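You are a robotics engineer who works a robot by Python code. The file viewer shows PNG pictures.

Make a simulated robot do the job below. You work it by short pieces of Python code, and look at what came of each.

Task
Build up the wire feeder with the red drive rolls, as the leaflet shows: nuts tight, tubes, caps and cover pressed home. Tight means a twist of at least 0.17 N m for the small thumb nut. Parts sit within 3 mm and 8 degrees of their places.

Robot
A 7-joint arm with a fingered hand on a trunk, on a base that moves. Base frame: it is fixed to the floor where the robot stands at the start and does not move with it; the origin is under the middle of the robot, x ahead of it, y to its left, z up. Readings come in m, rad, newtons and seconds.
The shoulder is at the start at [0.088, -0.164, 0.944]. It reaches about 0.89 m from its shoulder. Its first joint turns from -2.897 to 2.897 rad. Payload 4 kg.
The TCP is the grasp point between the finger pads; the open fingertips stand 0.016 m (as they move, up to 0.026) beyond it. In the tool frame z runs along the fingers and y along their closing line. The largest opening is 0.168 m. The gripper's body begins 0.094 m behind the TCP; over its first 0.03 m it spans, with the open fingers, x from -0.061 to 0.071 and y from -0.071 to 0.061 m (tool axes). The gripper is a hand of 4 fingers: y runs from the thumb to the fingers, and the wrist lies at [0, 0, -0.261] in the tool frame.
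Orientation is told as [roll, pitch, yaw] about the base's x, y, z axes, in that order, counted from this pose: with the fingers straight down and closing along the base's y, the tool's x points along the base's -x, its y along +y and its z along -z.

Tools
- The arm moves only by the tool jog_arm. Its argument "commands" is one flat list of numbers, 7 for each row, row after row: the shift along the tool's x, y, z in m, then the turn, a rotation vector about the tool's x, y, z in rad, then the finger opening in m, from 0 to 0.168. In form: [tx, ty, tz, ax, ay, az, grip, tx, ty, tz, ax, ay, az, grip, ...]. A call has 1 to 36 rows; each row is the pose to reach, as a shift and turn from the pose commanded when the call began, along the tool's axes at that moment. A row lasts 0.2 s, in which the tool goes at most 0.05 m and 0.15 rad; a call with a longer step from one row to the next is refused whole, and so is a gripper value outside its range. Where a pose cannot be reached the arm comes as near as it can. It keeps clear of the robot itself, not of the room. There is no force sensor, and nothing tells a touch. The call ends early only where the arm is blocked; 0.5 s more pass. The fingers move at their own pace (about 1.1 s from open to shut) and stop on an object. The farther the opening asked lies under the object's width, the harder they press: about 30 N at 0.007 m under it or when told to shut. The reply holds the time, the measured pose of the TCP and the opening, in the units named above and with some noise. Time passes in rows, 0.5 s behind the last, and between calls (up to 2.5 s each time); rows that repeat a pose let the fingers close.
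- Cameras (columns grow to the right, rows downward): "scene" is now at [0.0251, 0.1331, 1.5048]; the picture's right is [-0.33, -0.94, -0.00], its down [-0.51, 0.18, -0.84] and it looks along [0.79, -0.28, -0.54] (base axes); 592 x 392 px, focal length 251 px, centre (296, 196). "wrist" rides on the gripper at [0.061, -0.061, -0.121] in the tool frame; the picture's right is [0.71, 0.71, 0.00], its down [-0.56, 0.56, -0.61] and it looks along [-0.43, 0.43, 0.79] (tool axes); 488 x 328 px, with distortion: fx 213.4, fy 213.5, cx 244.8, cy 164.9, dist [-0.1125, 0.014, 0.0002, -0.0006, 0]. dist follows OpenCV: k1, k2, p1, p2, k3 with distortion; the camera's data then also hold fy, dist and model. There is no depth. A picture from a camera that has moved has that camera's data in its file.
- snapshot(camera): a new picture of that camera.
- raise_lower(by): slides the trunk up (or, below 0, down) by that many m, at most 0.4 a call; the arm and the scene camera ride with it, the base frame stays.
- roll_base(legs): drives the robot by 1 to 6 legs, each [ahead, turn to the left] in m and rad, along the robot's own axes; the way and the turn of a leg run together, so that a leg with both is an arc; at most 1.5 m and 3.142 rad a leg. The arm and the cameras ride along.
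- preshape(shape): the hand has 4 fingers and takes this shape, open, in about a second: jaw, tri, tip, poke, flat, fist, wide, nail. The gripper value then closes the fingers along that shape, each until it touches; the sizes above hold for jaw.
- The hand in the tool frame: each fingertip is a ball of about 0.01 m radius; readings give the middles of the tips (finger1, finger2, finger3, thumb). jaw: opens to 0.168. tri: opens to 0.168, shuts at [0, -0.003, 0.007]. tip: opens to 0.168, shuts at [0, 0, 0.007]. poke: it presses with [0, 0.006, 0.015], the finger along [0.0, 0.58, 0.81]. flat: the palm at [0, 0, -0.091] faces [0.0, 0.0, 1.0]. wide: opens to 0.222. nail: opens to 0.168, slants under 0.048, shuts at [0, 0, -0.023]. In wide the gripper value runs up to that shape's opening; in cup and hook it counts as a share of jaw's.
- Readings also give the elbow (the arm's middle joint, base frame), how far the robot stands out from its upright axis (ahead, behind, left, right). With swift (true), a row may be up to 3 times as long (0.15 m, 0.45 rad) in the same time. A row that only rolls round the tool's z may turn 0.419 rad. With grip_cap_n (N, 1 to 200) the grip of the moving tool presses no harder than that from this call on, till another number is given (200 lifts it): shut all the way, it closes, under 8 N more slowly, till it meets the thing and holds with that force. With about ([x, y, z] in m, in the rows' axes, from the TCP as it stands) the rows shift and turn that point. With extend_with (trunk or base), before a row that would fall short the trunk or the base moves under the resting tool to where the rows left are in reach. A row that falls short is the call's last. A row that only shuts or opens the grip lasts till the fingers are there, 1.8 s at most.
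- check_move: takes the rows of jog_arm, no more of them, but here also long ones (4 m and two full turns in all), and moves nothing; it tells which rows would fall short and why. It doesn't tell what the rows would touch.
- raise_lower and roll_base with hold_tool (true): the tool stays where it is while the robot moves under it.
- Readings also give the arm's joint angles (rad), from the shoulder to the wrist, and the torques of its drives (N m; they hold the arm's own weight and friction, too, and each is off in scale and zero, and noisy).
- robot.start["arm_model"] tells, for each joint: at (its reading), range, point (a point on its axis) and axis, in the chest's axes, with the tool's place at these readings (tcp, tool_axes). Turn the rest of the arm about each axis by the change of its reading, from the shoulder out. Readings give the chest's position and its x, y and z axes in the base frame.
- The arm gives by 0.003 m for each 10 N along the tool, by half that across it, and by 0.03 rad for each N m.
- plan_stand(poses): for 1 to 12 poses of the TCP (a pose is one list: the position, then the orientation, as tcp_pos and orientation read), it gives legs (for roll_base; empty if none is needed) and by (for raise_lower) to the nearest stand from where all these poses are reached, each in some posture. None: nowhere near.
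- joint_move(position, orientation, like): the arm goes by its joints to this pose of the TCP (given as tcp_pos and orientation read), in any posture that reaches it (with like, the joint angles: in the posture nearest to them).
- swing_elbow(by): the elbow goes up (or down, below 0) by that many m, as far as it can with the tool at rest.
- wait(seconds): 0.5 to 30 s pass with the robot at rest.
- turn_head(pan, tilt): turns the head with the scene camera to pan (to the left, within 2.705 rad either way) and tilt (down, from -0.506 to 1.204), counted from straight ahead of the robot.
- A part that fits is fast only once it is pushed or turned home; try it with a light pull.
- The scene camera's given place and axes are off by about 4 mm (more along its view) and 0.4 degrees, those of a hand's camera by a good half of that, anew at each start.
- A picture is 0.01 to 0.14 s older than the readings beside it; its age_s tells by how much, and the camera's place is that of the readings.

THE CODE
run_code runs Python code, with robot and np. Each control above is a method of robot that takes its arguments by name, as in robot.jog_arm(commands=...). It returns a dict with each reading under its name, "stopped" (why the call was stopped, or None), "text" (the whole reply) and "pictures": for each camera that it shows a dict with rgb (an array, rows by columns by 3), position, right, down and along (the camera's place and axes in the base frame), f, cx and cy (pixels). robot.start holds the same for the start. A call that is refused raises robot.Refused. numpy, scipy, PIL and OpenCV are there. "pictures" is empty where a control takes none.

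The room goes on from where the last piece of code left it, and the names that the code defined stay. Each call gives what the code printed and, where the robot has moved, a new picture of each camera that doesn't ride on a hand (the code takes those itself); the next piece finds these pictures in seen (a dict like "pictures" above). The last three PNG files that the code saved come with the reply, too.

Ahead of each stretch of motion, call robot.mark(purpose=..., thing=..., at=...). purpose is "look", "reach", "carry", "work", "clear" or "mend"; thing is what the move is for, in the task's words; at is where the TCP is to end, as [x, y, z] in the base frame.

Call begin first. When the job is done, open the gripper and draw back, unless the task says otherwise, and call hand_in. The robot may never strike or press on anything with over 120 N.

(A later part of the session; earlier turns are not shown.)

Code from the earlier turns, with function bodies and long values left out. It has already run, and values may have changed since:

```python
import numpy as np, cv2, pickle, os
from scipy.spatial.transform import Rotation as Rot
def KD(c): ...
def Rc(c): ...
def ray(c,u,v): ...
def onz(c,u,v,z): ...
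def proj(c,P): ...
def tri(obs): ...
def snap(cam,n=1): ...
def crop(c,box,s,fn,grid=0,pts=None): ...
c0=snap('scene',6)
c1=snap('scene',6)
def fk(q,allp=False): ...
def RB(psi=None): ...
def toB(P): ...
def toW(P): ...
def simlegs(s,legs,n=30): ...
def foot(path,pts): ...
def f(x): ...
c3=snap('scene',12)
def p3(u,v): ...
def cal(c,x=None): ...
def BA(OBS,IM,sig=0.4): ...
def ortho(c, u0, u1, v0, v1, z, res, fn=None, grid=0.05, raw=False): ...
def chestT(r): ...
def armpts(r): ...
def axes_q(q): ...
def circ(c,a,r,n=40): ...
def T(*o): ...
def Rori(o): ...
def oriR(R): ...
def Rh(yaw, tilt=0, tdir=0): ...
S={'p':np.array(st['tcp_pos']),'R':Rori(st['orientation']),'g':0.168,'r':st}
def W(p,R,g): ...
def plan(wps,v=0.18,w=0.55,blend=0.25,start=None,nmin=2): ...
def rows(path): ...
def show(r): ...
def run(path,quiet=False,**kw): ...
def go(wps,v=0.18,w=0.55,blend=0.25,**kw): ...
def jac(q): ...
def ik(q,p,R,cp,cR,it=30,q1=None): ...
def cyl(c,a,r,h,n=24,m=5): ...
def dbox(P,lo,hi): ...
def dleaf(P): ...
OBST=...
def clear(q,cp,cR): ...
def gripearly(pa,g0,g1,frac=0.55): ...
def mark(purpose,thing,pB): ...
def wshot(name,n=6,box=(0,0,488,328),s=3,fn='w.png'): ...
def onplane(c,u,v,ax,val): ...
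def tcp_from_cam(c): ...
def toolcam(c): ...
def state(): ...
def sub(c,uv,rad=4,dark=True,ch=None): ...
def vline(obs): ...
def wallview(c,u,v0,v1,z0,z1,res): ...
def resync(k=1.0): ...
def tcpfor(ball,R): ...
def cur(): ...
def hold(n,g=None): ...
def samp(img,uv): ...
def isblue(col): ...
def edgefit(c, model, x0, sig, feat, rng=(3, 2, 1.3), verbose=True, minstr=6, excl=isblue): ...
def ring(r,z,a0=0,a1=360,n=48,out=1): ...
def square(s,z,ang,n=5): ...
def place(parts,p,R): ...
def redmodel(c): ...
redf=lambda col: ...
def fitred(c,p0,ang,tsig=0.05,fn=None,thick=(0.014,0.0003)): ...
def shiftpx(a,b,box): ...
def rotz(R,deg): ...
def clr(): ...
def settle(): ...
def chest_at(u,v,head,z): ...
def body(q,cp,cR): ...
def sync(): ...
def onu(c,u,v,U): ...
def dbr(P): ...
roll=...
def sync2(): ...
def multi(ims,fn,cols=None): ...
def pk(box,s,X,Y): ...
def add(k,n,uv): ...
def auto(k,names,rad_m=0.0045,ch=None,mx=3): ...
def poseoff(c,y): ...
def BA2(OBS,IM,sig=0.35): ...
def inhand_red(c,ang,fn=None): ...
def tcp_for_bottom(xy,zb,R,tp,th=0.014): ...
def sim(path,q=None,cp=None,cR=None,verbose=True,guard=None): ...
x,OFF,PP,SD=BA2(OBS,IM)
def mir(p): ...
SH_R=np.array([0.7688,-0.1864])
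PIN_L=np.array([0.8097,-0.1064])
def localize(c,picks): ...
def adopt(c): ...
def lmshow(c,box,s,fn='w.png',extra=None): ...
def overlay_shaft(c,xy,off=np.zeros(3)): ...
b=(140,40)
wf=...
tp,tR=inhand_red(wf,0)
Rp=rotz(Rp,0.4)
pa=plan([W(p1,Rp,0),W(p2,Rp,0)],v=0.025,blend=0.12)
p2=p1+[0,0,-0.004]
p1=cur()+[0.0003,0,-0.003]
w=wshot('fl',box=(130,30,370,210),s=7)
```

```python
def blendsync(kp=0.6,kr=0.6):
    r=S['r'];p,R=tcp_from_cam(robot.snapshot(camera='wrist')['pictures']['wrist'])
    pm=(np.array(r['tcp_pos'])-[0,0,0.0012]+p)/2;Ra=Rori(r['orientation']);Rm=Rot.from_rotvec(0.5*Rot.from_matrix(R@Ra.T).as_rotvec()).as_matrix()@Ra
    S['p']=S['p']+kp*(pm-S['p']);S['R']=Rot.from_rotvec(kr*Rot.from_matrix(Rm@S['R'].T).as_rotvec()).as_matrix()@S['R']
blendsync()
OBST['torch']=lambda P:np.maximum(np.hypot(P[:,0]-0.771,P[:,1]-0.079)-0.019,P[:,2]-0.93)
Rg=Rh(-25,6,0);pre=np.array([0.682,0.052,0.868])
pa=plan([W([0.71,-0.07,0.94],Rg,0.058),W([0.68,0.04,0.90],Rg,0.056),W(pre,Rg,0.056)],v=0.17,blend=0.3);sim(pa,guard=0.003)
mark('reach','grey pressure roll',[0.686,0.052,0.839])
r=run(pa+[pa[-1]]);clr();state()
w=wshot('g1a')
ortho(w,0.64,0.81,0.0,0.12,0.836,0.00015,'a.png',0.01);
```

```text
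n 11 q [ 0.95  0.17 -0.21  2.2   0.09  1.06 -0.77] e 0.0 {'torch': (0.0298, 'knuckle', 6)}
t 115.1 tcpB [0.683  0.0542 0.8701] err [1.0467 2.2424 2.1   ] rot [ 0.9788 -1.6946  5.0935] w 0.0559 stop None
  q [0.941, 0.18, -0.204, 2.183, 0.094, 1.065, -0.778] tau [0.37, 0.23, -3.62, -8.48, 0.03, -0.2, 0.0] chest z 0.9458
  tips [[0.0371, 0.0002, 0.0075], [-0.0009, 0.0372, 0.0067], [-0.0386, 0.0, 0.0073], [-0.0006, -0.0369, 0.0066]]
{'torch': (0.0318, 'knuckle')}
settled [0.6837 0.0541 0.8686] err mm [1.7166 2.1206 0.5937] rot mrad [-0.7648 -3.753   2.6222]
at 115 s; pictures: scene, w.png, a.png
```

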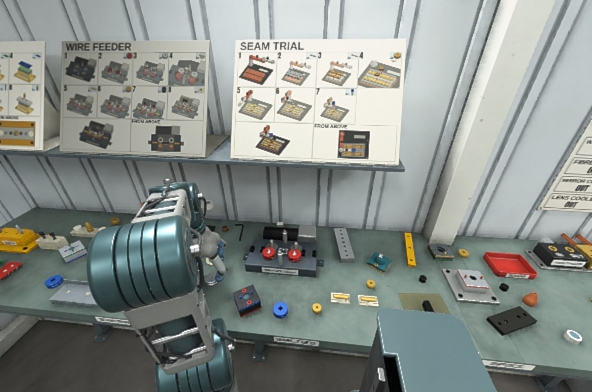

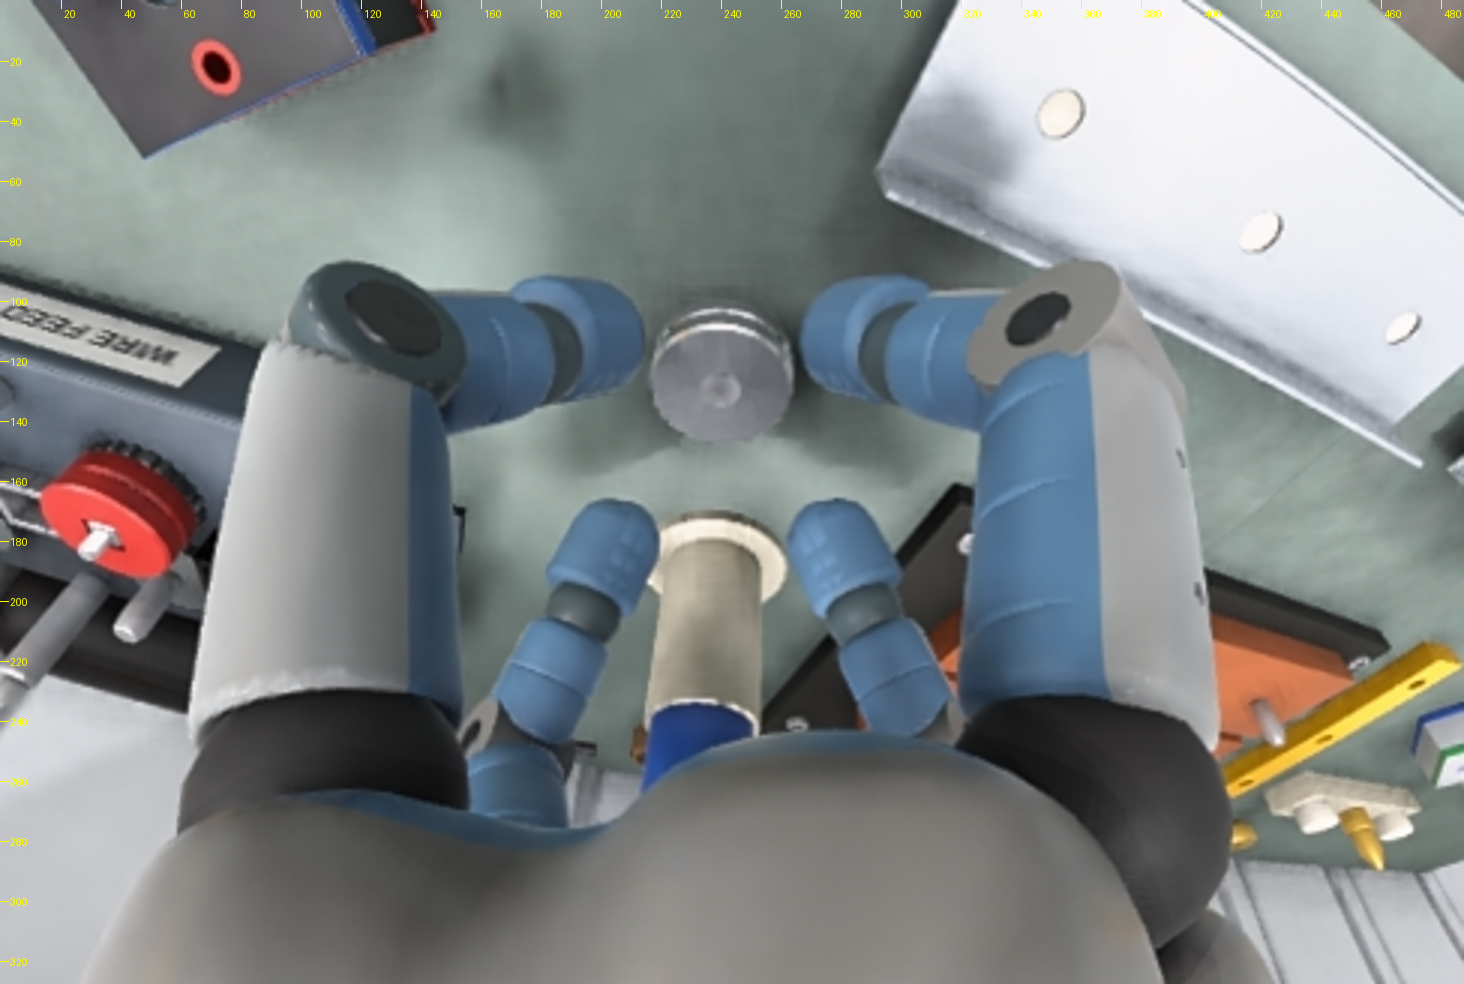

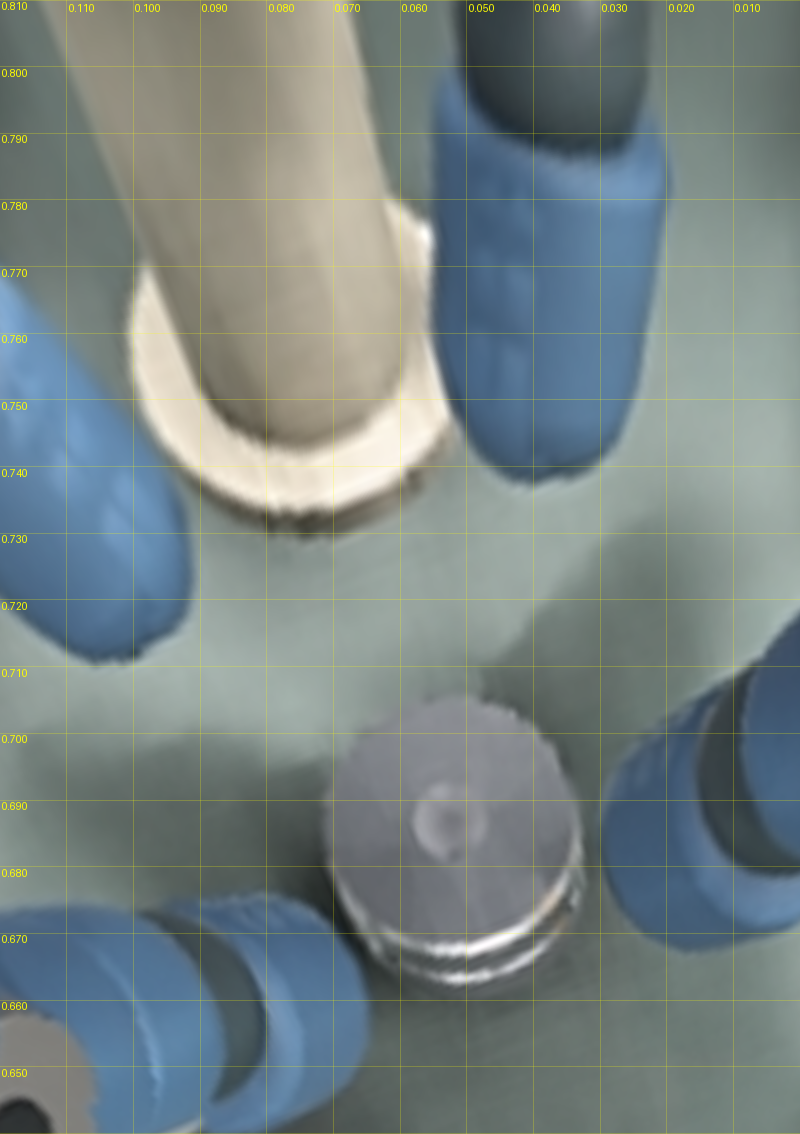

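```python
blendsync()
pg=np.array([0.6866,0.0525,0.8383])
pa=plan([W(pg+[-0.001,0,0.012],Rg,0.052),W(pg,Rg,0.05)],v=0.05,blend=0.15)
r=run(pa+[pa[-1]]);state()
w=wshot('g1b',box=(180,95,300,195),s=6,fn='a.png')
r=run([W(pg,Rg,0.046),W(pg,Rg,0.0),W(pg,Rg,0.0),W(pg,Rg,0.0)],grip_cap_n=15)
mark('carry','grey pressure roll',[0.8097,-0.1064,0.893])
r=go([W(pg+[0,0,0.01],Rg,0),W(pg+[-0.004,-0.004,0.03],Rg,0)],v=0.05,blend=0.15)
state()
w=wshot('g1c',box=(180,95,300,195),s=10)
```

```text
t 116.4 tcpB [0.6861 0.053  0.841 ] err [-0.4873  0.4581  2.7   ] rot [1.8235 0.1182 5.0919] w 0.0498 stop None
  q [0.949, 0.187, -0.157, 2.244, 0.073, 0.956, -0.771] tau [0.57, 0.15, -3.28, -7.54, 0.05, -0.16, 0.0] chest z 0.9459
  tips [[0.0332, 0.0002, 0.0055], [0.0003, 0.034, 0.0066], [-0.0338, 0.0, 0.0065], [0.0003, -0.0355, 0.0068]]
settled [0.6867 0.0515 0.8395] err mm [ 0.083  -1.0069  1.2427] rot mrad [ 0.7069 -0.5823  4.1512]
t 117.6 tcpB [0.6879 0.0519 0.8389] err [ 1.3007 -0.5681  0.6   ] rot [ 0.4968 -0.3705 -6.0021] w 0.0435 stop None
  q [0.949, 0.188, -0.152, 2.243, 0.073, 0.953, -0.764] tau [-0.11, -0.06, -4.51, -8.84, 0.16, -0.14, -0.03] chest z 0.9458
  tips [[0.026, -0.0004, 0.004], [0.0, 0.0246, 0.0036], [-0.0246, 0.0001, 0.0038], [0.0003, -0.0272, 0.0046]]
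t 119.0 tcpB [0.6827 0.0481 0.8678] err [ 0.0983 -0.3608 -0.5   ] rot [ 0.4968 -0.3705 -6.0021] w 0.0435 stop None
  q [0.951, 0.19, -0.218, 2.196, 0.087, 1.065, -0.782] tau [-0.13, -0.17, -3.93, -9.28, 0.23, -0.04, -0.05] chest z 0.9458
  tips [[0.026, -0.0004, 0.004], [0.0, 0.0246, 0.0036], [-0.0246, 0.0001, 0.0038], [0.0003, -0.0272, 0.0046]]
settled [0.6827 0.0472 0.8681] err mm [ 0.1014 -1.3086 -0.1708] rot mrad [ 1.707  -0.1266 -6.718 ]
at 119 s; pictures: scene, a.png, w.png
```

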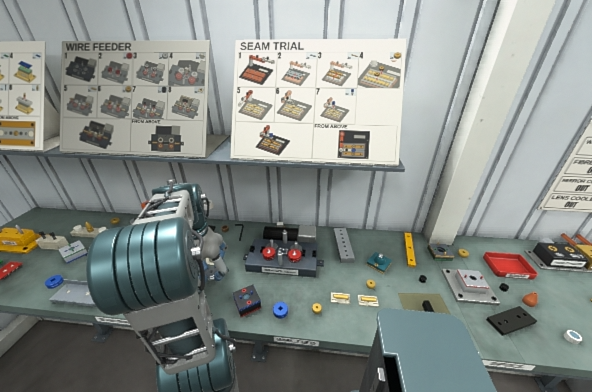

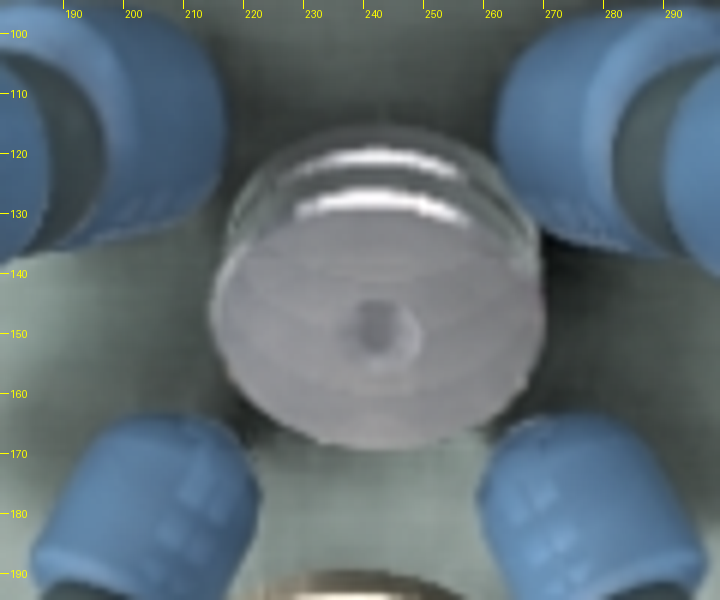

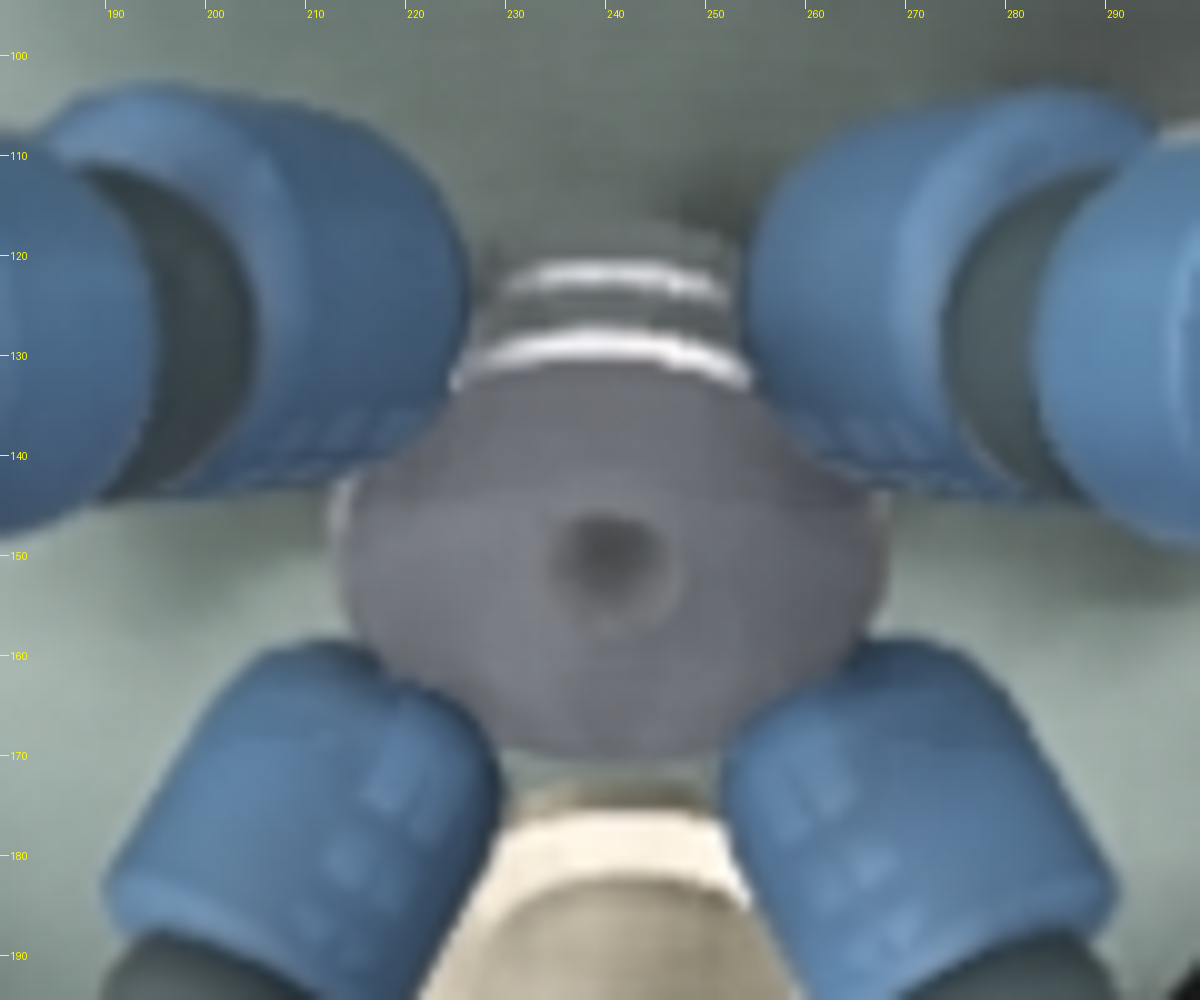

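```python
def ontool(c,uv,z):
    return onplane(cal(toolcam(c)),*uv,2,z)
tp=ontool(w,(240.6,151.3),0.0025);axg=Rg.T@np.array([0,0,-1.]);tb=tp+0.014*axg;print(tp,tb)
Rp=Rh(-37,13.5,0)
def tcp_for(P,R,t): return np.array(P)-toB(R@t)
ph=tcp_for(np.r_[PIN_L,0.891],Rp,tb);print(ph)
pa=plan([W([0.69,0.02,0.915],Rh(-27,8,0),0),W([0.775,-0.085,0.94],Rp,0),W(ph+[-0.003,0,0.012],Rp,0),W(ph,Rp,0)],v=0.13,blend=0.3);sim(pa,guard=0.003)
r=run(pa+[pa[-1]]);clr();state()
w=wshot('g1d',fn=None);lmshow(w,(130,40,370,220),7);
```

```text
[ 0.0002 -0.0004  0.0025] [ 0.0015 -0.001   0.0164]
[ 0.8076 -0.1065  0.9074]
n 13 q [ 1.29  0.29 -0.07  1.93 -0.01  1.04 -0.93] e 0.0 {'shelf': (0.0091, 'j6', 12), 'leaf': (0.0091, 'j6', 12), 'torch': (0.0247, 'knuckle', 3)}
t 121.8 tcpB [ 0.8057 -0.1068  0.9095] err [-1.9115 -0.2353  2.113 ] rot [-1.2771 -0.8642  1.6974] w 0.0435 stop None
  q [1.288, 0.298, -0.066, 1.925, -0.009, 1.047, -0.937] tau [0.75, 0.27, -3.71, -8.92, 0.28, -0.47, -0.04] chest z 0.9441
  tips [[0.026, -0.0004, 0.004], [0.0, 0.0246, 0.0036], [-0.0246, 0.0001, 0.0038], [0.0002, -0.0271, 0.0048]]
{'shelf': (0.0098, 'j6'), 'leaf': (0.0098, 'j6'), 'bench': (0.0385, 'j2')}
settled [ 0.8073 -0.1073  0.9091] err mm [-0.3032 -0.7844  1.6703] rot mrad [-0.4748 -1.2214  2.2168]
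at 122 s; pictures: scene, w.png
```

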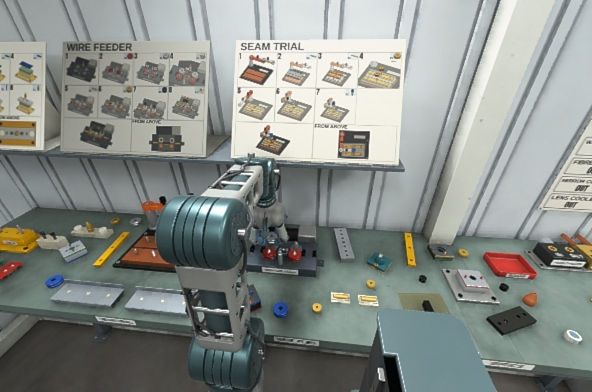

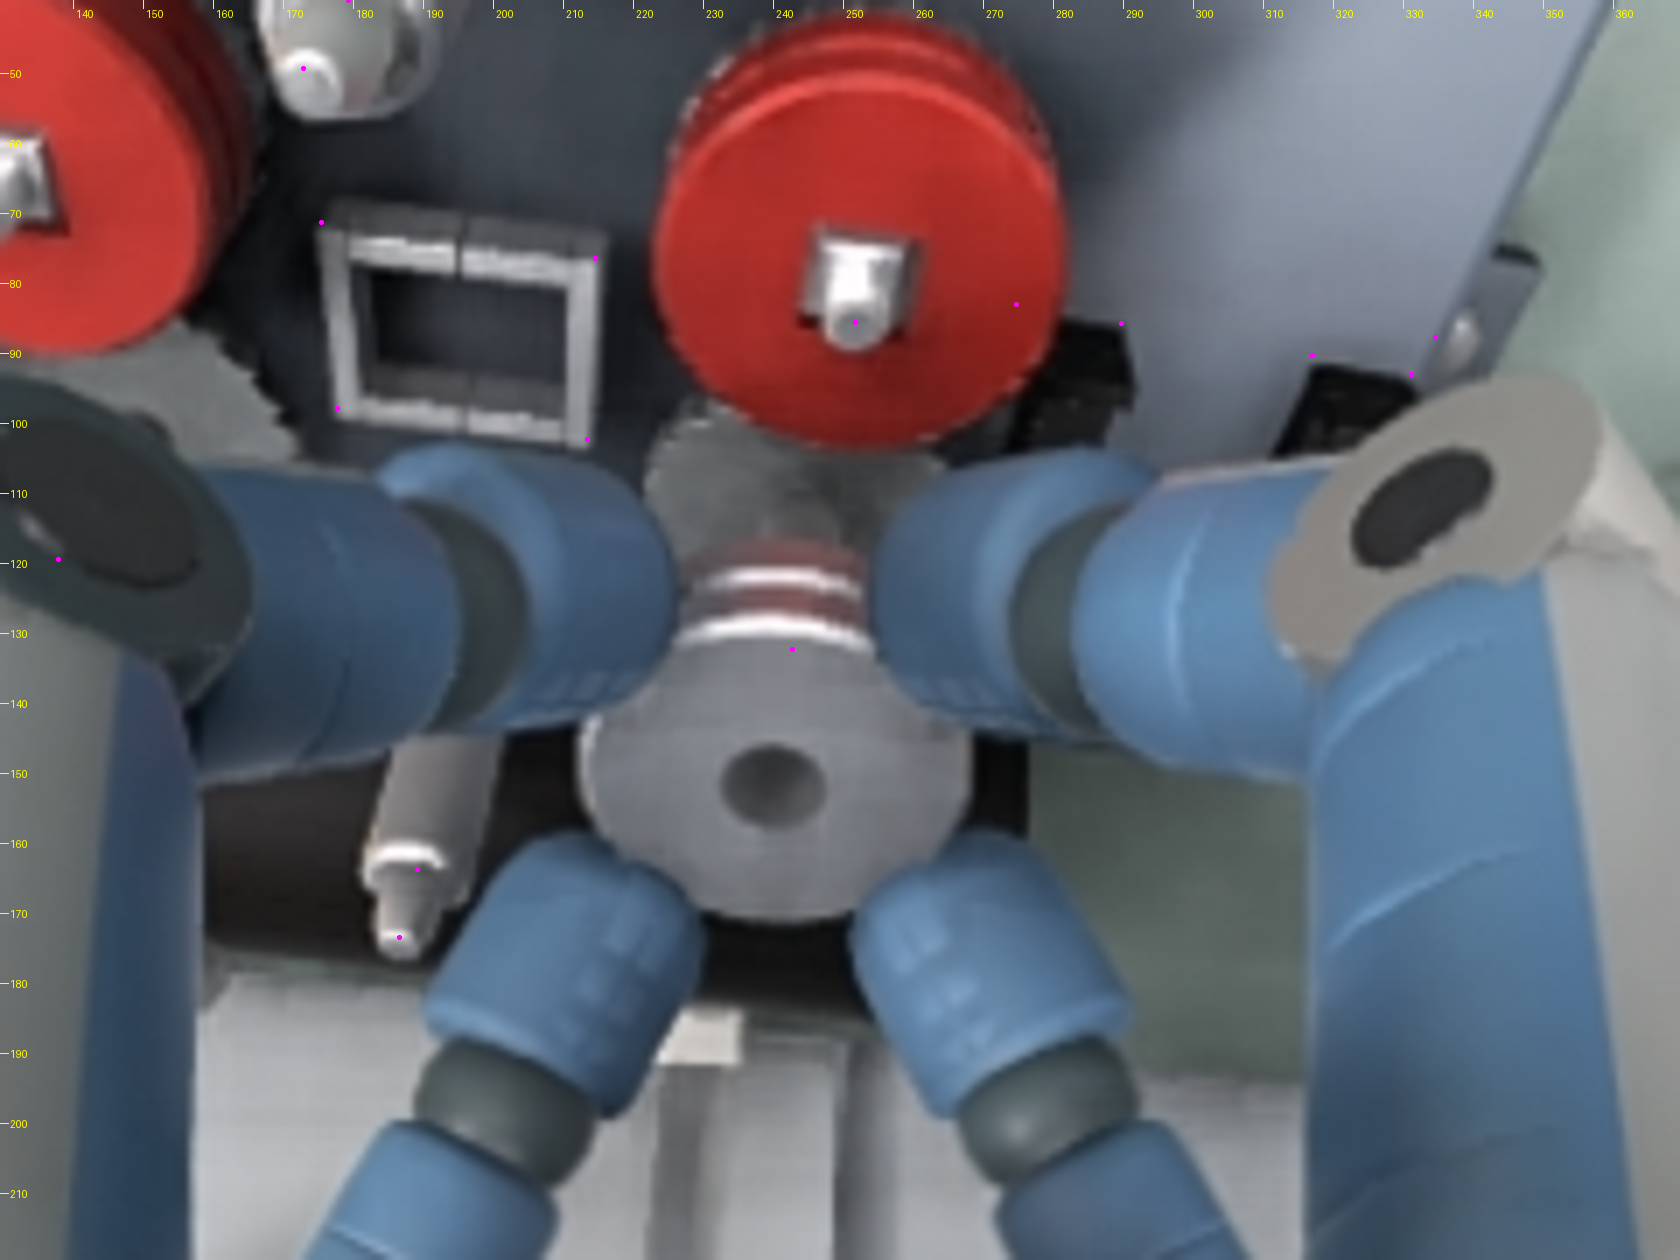

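```python
b=(130,40)
wf=localize(w,{'studL':pk(b,7,855,326),'postR':pk(b,7,399,942),'postF':pk(b,7,307,82),'skFR':pk(b,7,318,229),'skFL':pk(b,7,604,262),'skRL':pk(b,7,592,448),'skRR':pk(b,7,334,416),'co1':pk(b,7,1312,365)})
Rk=S['R'];adopt(wf);S['R']=Rk
tp=ontool(w,(240.0,151.5),0.0025);tb=tp+0.014*axg
p1=tcp_for(np.r_[PIN_L,0.888],Rp,tb);print((p1-cur())*1000)
p2=tcp_for(np.r_[PIN_L+[0.0004,0],0.879],Rp,tb)
pa=plan([W(p1,Rp,0),W(p2,Rp,0)],v=0.02,blend=0.12);sim(pa,guard=0.003)
r=run(pa+[pa[-1]]);state()
w=wshot('g1e',fn=None);lmshow(w,(160,50,330,200),8);
```

```text
offset [-0.0042  0.1069  0.9709 -0.6415 -0.2126 -0.2798] res px [ 0.2  0.7  0.2  0.2 -0.2 -0.3  0.7  0.1 -1.1  0.5 -0.6 -0.3  0.6 -0.2 -0.1 -0.3]
adopt shift [-0.967  -0.8898  1.3786] [-0.4783 -1.1147  3.1878]
[ 0.7461  1.2826 -4.4317]
n 5 q [ 1.29  0.3  -0.05  1.96 -0.01  1.   -0.94] e 0.0 {'shelf': (0.0091, 'j6', 3), 'leaf': (0.0089, 'j6', 4)}
t 123.1 tcpB [ 0.81   -0.1053  0.8946] err [ 2.2231  0.8559 -0.734 ] rot [-0.0534  0.7178  1.6979] w 0.0435 stop None
  q [1.283, 0.3, -0.054, 1.96, -0.009, 1.002, -0.937] tau [-0.01, 0.14, -5.64, -9.28, 0.27, -0.55, -0.05] chest z 0.9446
  tips [[0.026, -0.0004, 0.004], [0.0, 0.0246, 0.0036], [-0.0246, 0.0001, 0.0038], [0.0002, -0.0271, 0.0048]]
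settled [ 0.8084 -0.1066  0.8941] err mm [ 0.6333 -0.4639 -1.1949] rot mrad [-0.6277 -1.0725  0.9338]
at 123 s; pictures: scene, w.png
```

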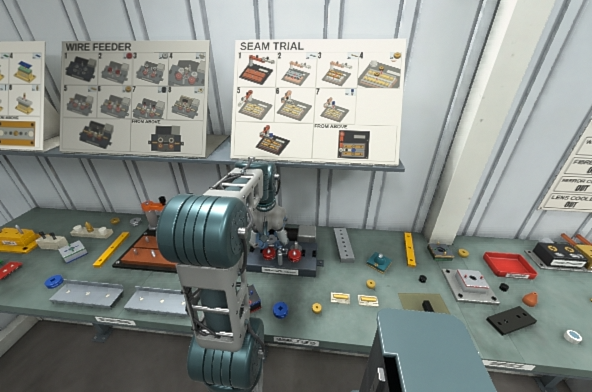

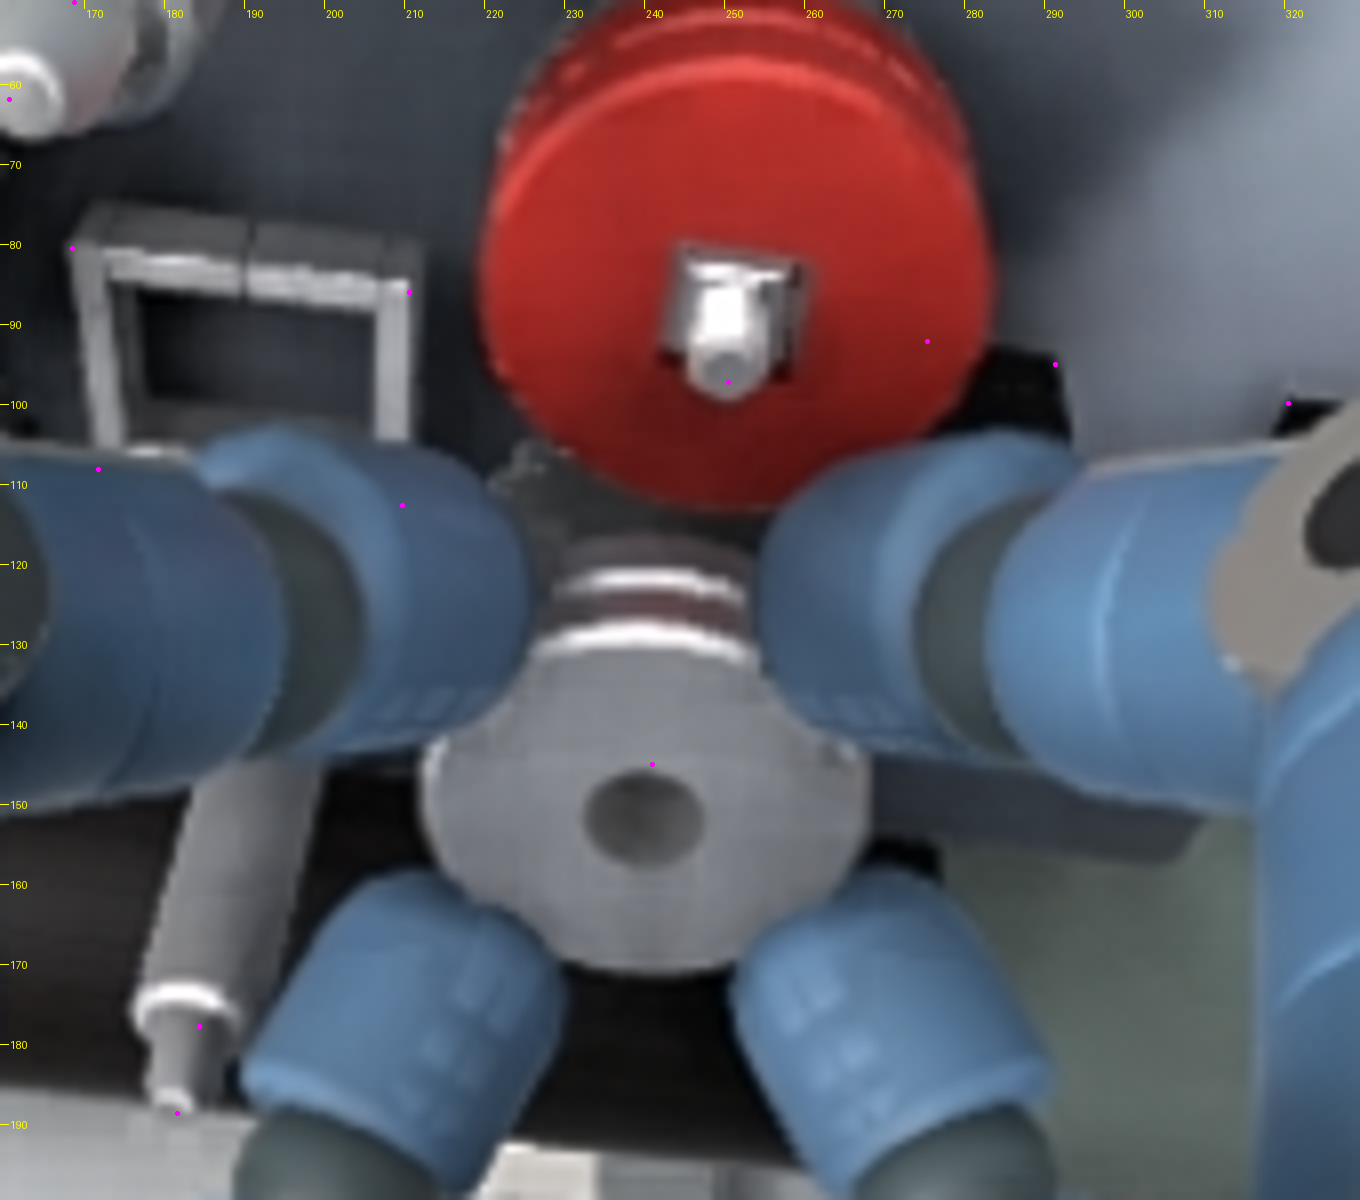

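```python
p1=cur()
mark('clear','grey pressure roll',[0.765,-0.10,0.95])
r=run([W(p1+[0,0,-0.001],Rp,0.047),W(p1+[0,0,-0.001],Rp,0.047),W(p1,Rp,0.047)]+plan([W(p1+[-0.005,0.001,0.025],Rp,0.048),W([0.765,-0.10,0.95],Rh(-42,13.5,0),0.06)],v=0.08,start=W(p1,Rp,0.047)));clr()
w=wshot('g1f',box=(130,30,370,210),s=7)
```

```text
t 125.6 tcpB [ 0.7651 -0.1009  0.9496] err [ 0.0984 -0.9468 -0.4   ] rot [-1.3575  0.395  -2.7334] w 0.06 stop None
  q [1.281, 0.274, -0.243, 1.957, 0.014, 1.19, -0.836] tau [-0.43, 0.23, -3.75, -9.14, 0.16, -0.27, -0.01] chest z 0.9443
  tips [[0.0387, 0.0, 0.0055], [-0.0002, 0.039, 0.0059], [-0.0398, 0.0001, 0.0072], [0.0002, -0.0401, 0.0065]]
{'shelf': (0.0379, 'neck'), 'leaf': (0.0333, 'neck'), 'bench': (0.0381, 'j2')}
at 126 s; pictures: scene, w.png
```

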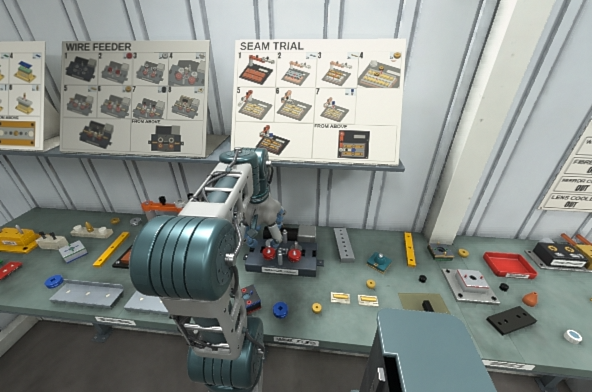

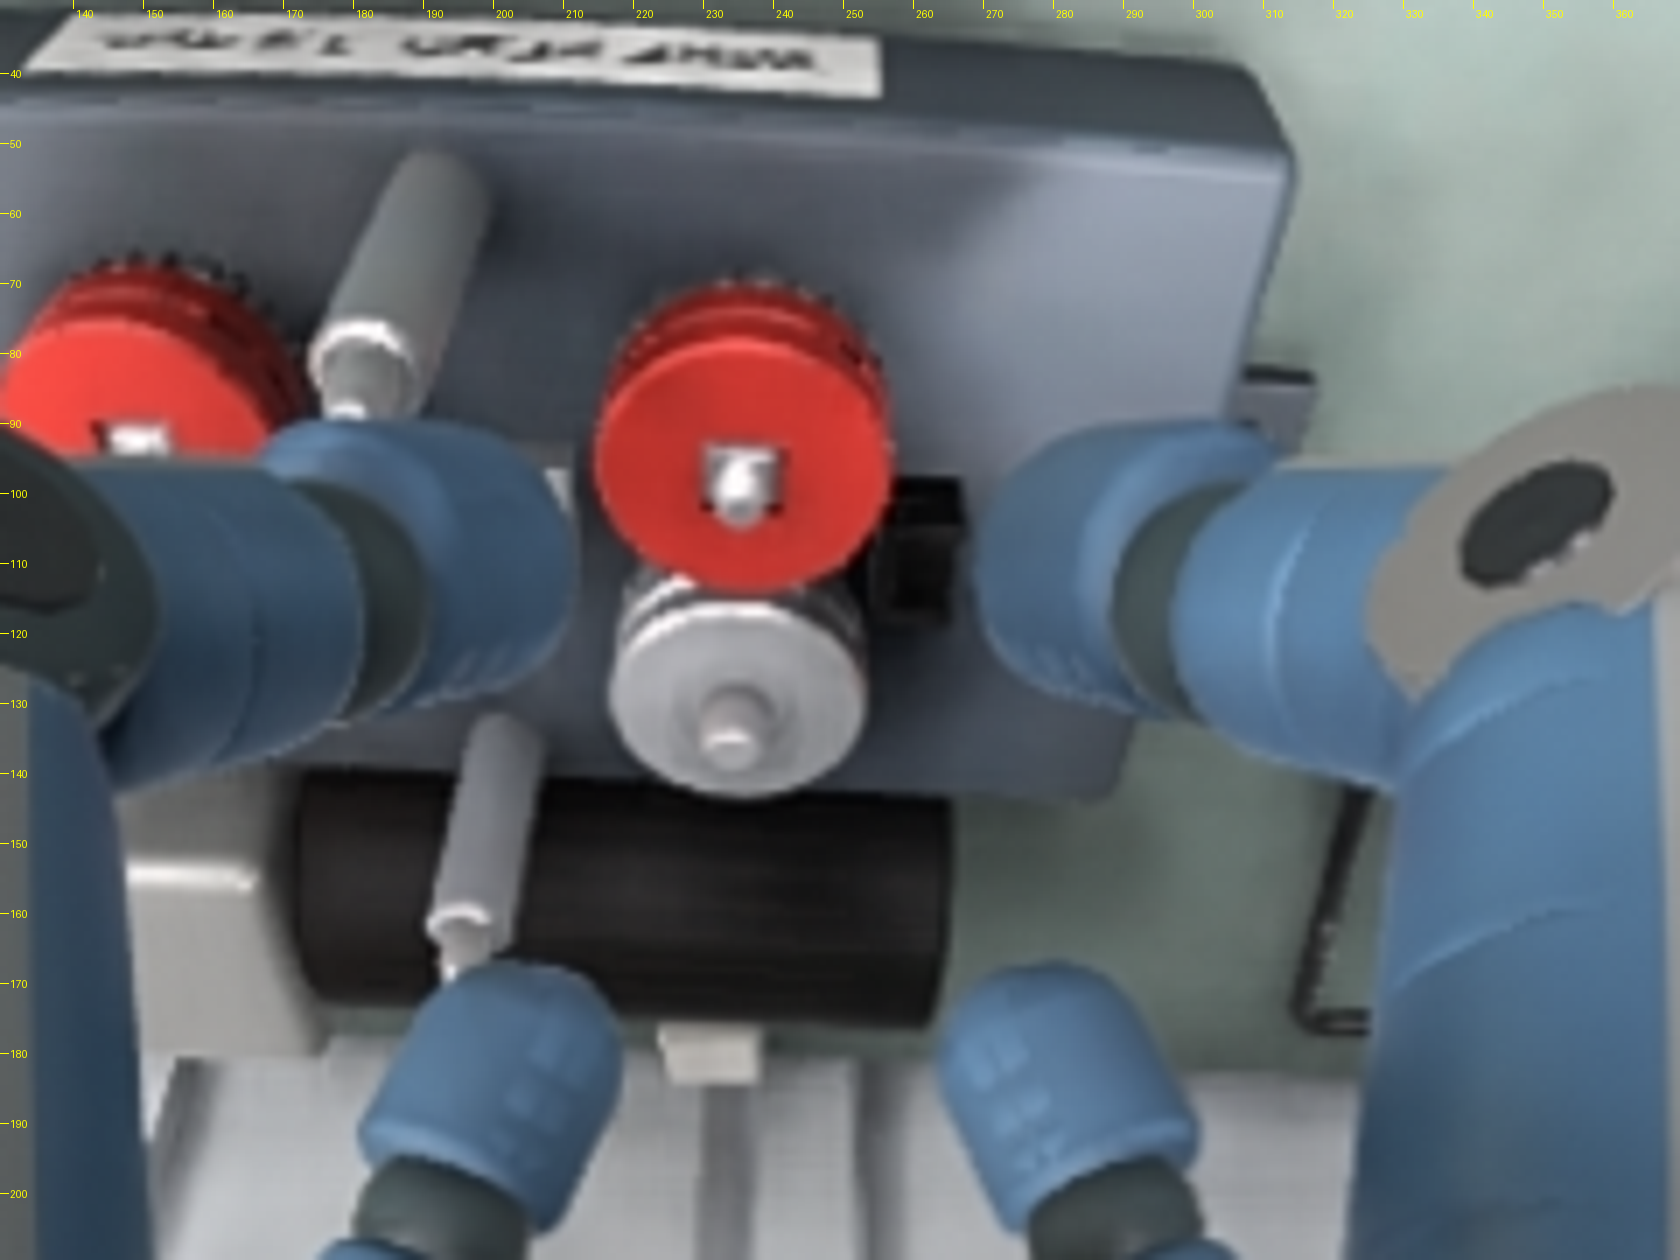

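```python
mark('reach','grey pressure roll',[0.70,0.46,0.96])
r=go([W([0.70,-0.115,0.962],Rh(-45,16,0),0.06)],v=0.15,blend=0.2,quiet=True)
roll([[0.565,0.004]])
c10=snap('scene',12)
crop(c10,(0,0,592,392),3,'a.png',20)
w=wshot('g2a')
```

```text
t 130.1 tcpB [0.7068 0.4455 0.9612] err [ 0.7063 -2.3692 -0.8625] rot [-6.2766  5.2242  1.3414] w 0.06 stop None
  q [1.307, 0.325, -0.532, 2.15, -0.044, 1.248, -0.812] tau [0.1, -0.31, -1.7, -9.0, -0.08, -0.37, -0.01] chest z 0.9443
  tips [[0.0387, 0.0, 0.0055], [-0.0002, 0.039, 0.0059], [-0.0398, 0.0001, 0.0072], [0.0002, -0.0401, 0.0065]]
chestB [0.2894 0.3583 0.9443] 89.22
at 130 s; pictures: scene, a.png, w.png
```

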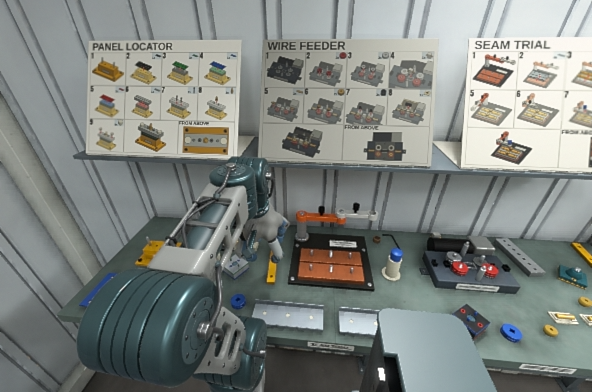

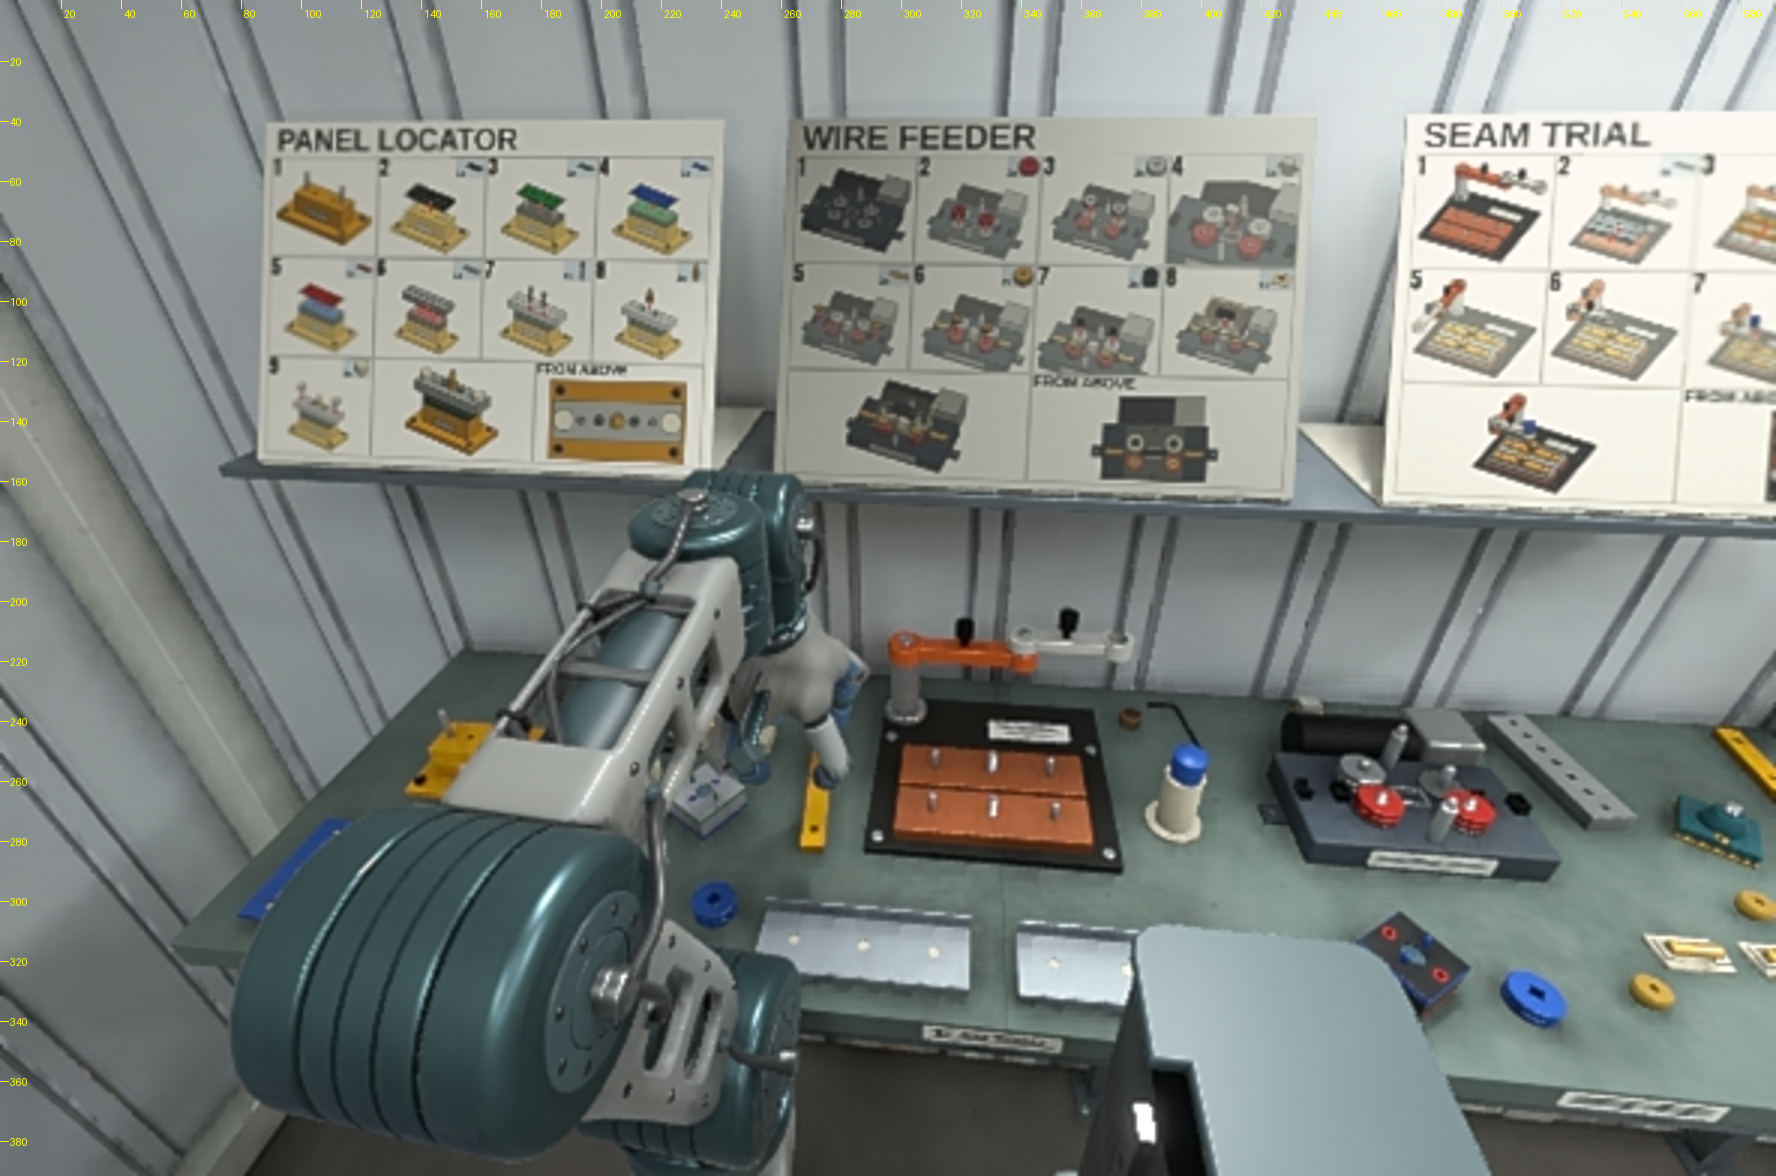

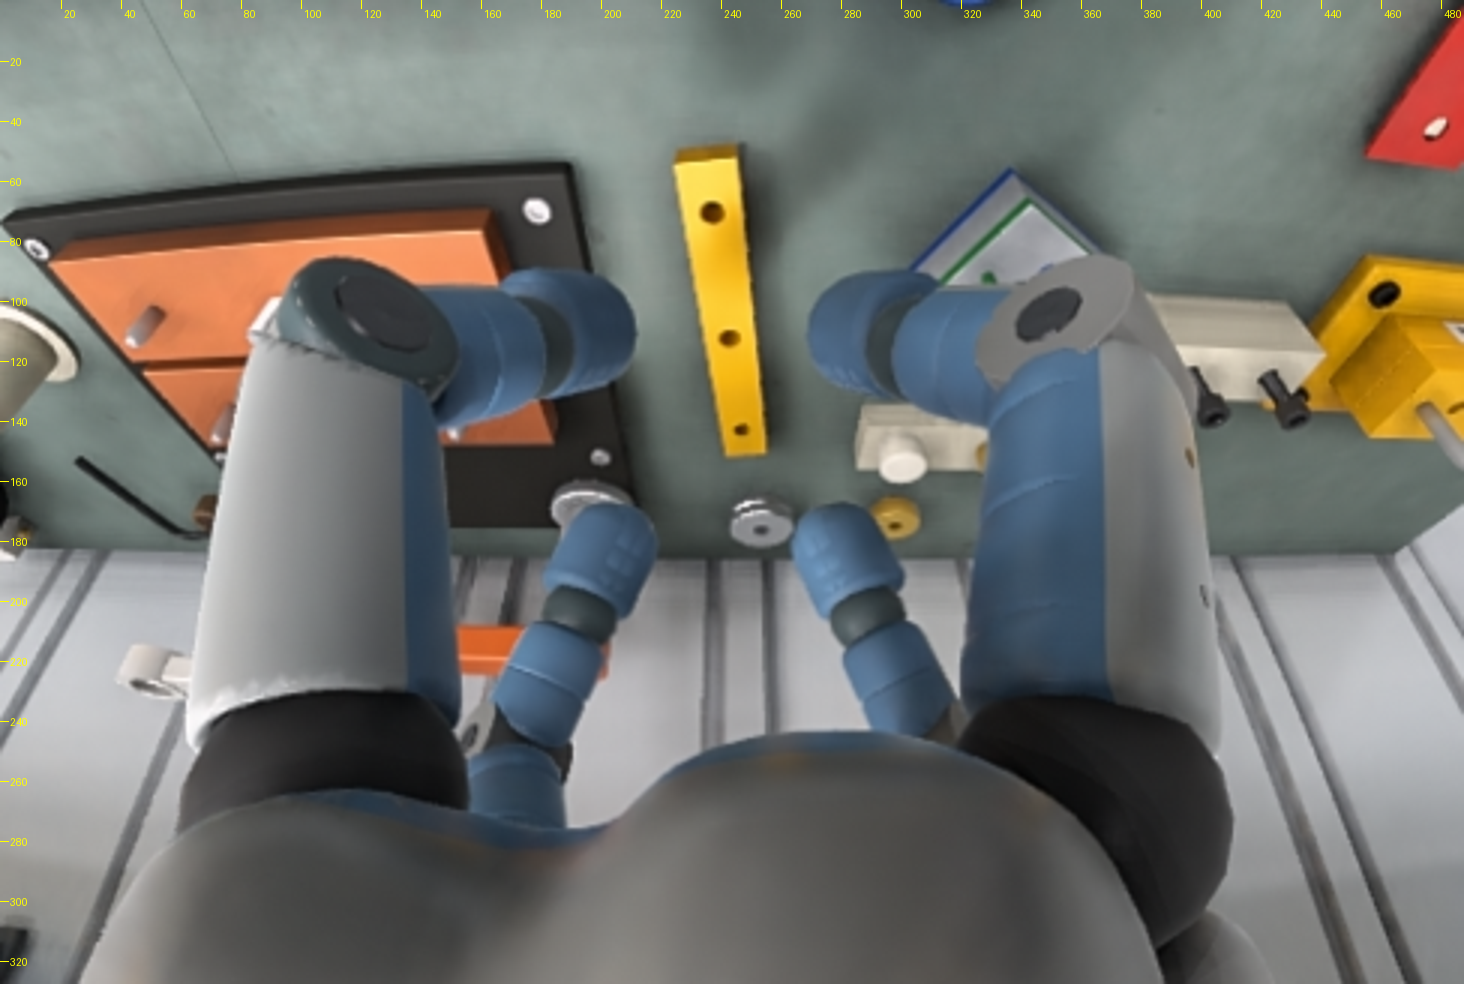

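```python
c10=snap('scene',24)
crop(c10,(256,48,436,170),10,'a.png')
ortho(w,0.78,1.0,0.33,0.62,0.834,0.00025,'b.png',0.02)
T((c10,*p3(906,640)),(c1,*p3(973,652)),(c3,*p3(448,562)),(c0,*p3(375,688)))
T((c10,*p3(906,712)),(c1,*p3(969,712)),(c3,*p3(480,627)))
T((w,*p3(761,529)),(c1,*p3(907,689)),(c3,*p3(421,604)),(c0,*p3(314,767)))
T((w,*p3(895,525)),(c1,*p3(854,681)),(c3,*p3(364,597)))
T((w,*p3(903,468)),(c1,*p3(842,706)),(c3,*p3(324,629)),(c0,*p3(224,829)))
T((w,*p3(741,430)),(c1,*p3(899,729)),(c3,*p3(389,656)),(c0,*p3(319,818)))
T((c10,*p3(1190,750)),(c1,*p3(1189,770)),(c3,*p3(632,694)))
```

```text
[0.8994 0.3627 0.9412] [[-0.1, -0.1], [-0.1, -0.2], [0.0, 0.3], [0.3, -0.1]]
[0.8976 0.3622 0.8383] [[-0.1, -0.3], [0.1, 0.1], [-0.0, 0.2]]
[0.9212 0.4621 0.8393] [[0.4, 0.3], [0.2, 0.2], [-0.1, 0.0], [-0.1, -0.0]]
[0.9197 0.5455 0.8374] [[1.0, 0.3], [0.4, 0.0], [-0.0, 0.2]]
[0.8452 0.5337 0.8502] [[1.6, -0.6], [0.8, -0.6], [0.1, 0.7], [-0.5, -0.1]]
[0.8387 0.4497 0.8311] [[0.5, -0.5], [-0.1, 0.1], [-0.2, -0.2], [0.6, -0.4]]
[0.7735 0.0792 0.9177] [[-0.4, 0.5], [0.4, -0.4], [-0.1, 0.0]]
at 130 s; pictures: a.png, b.png
```

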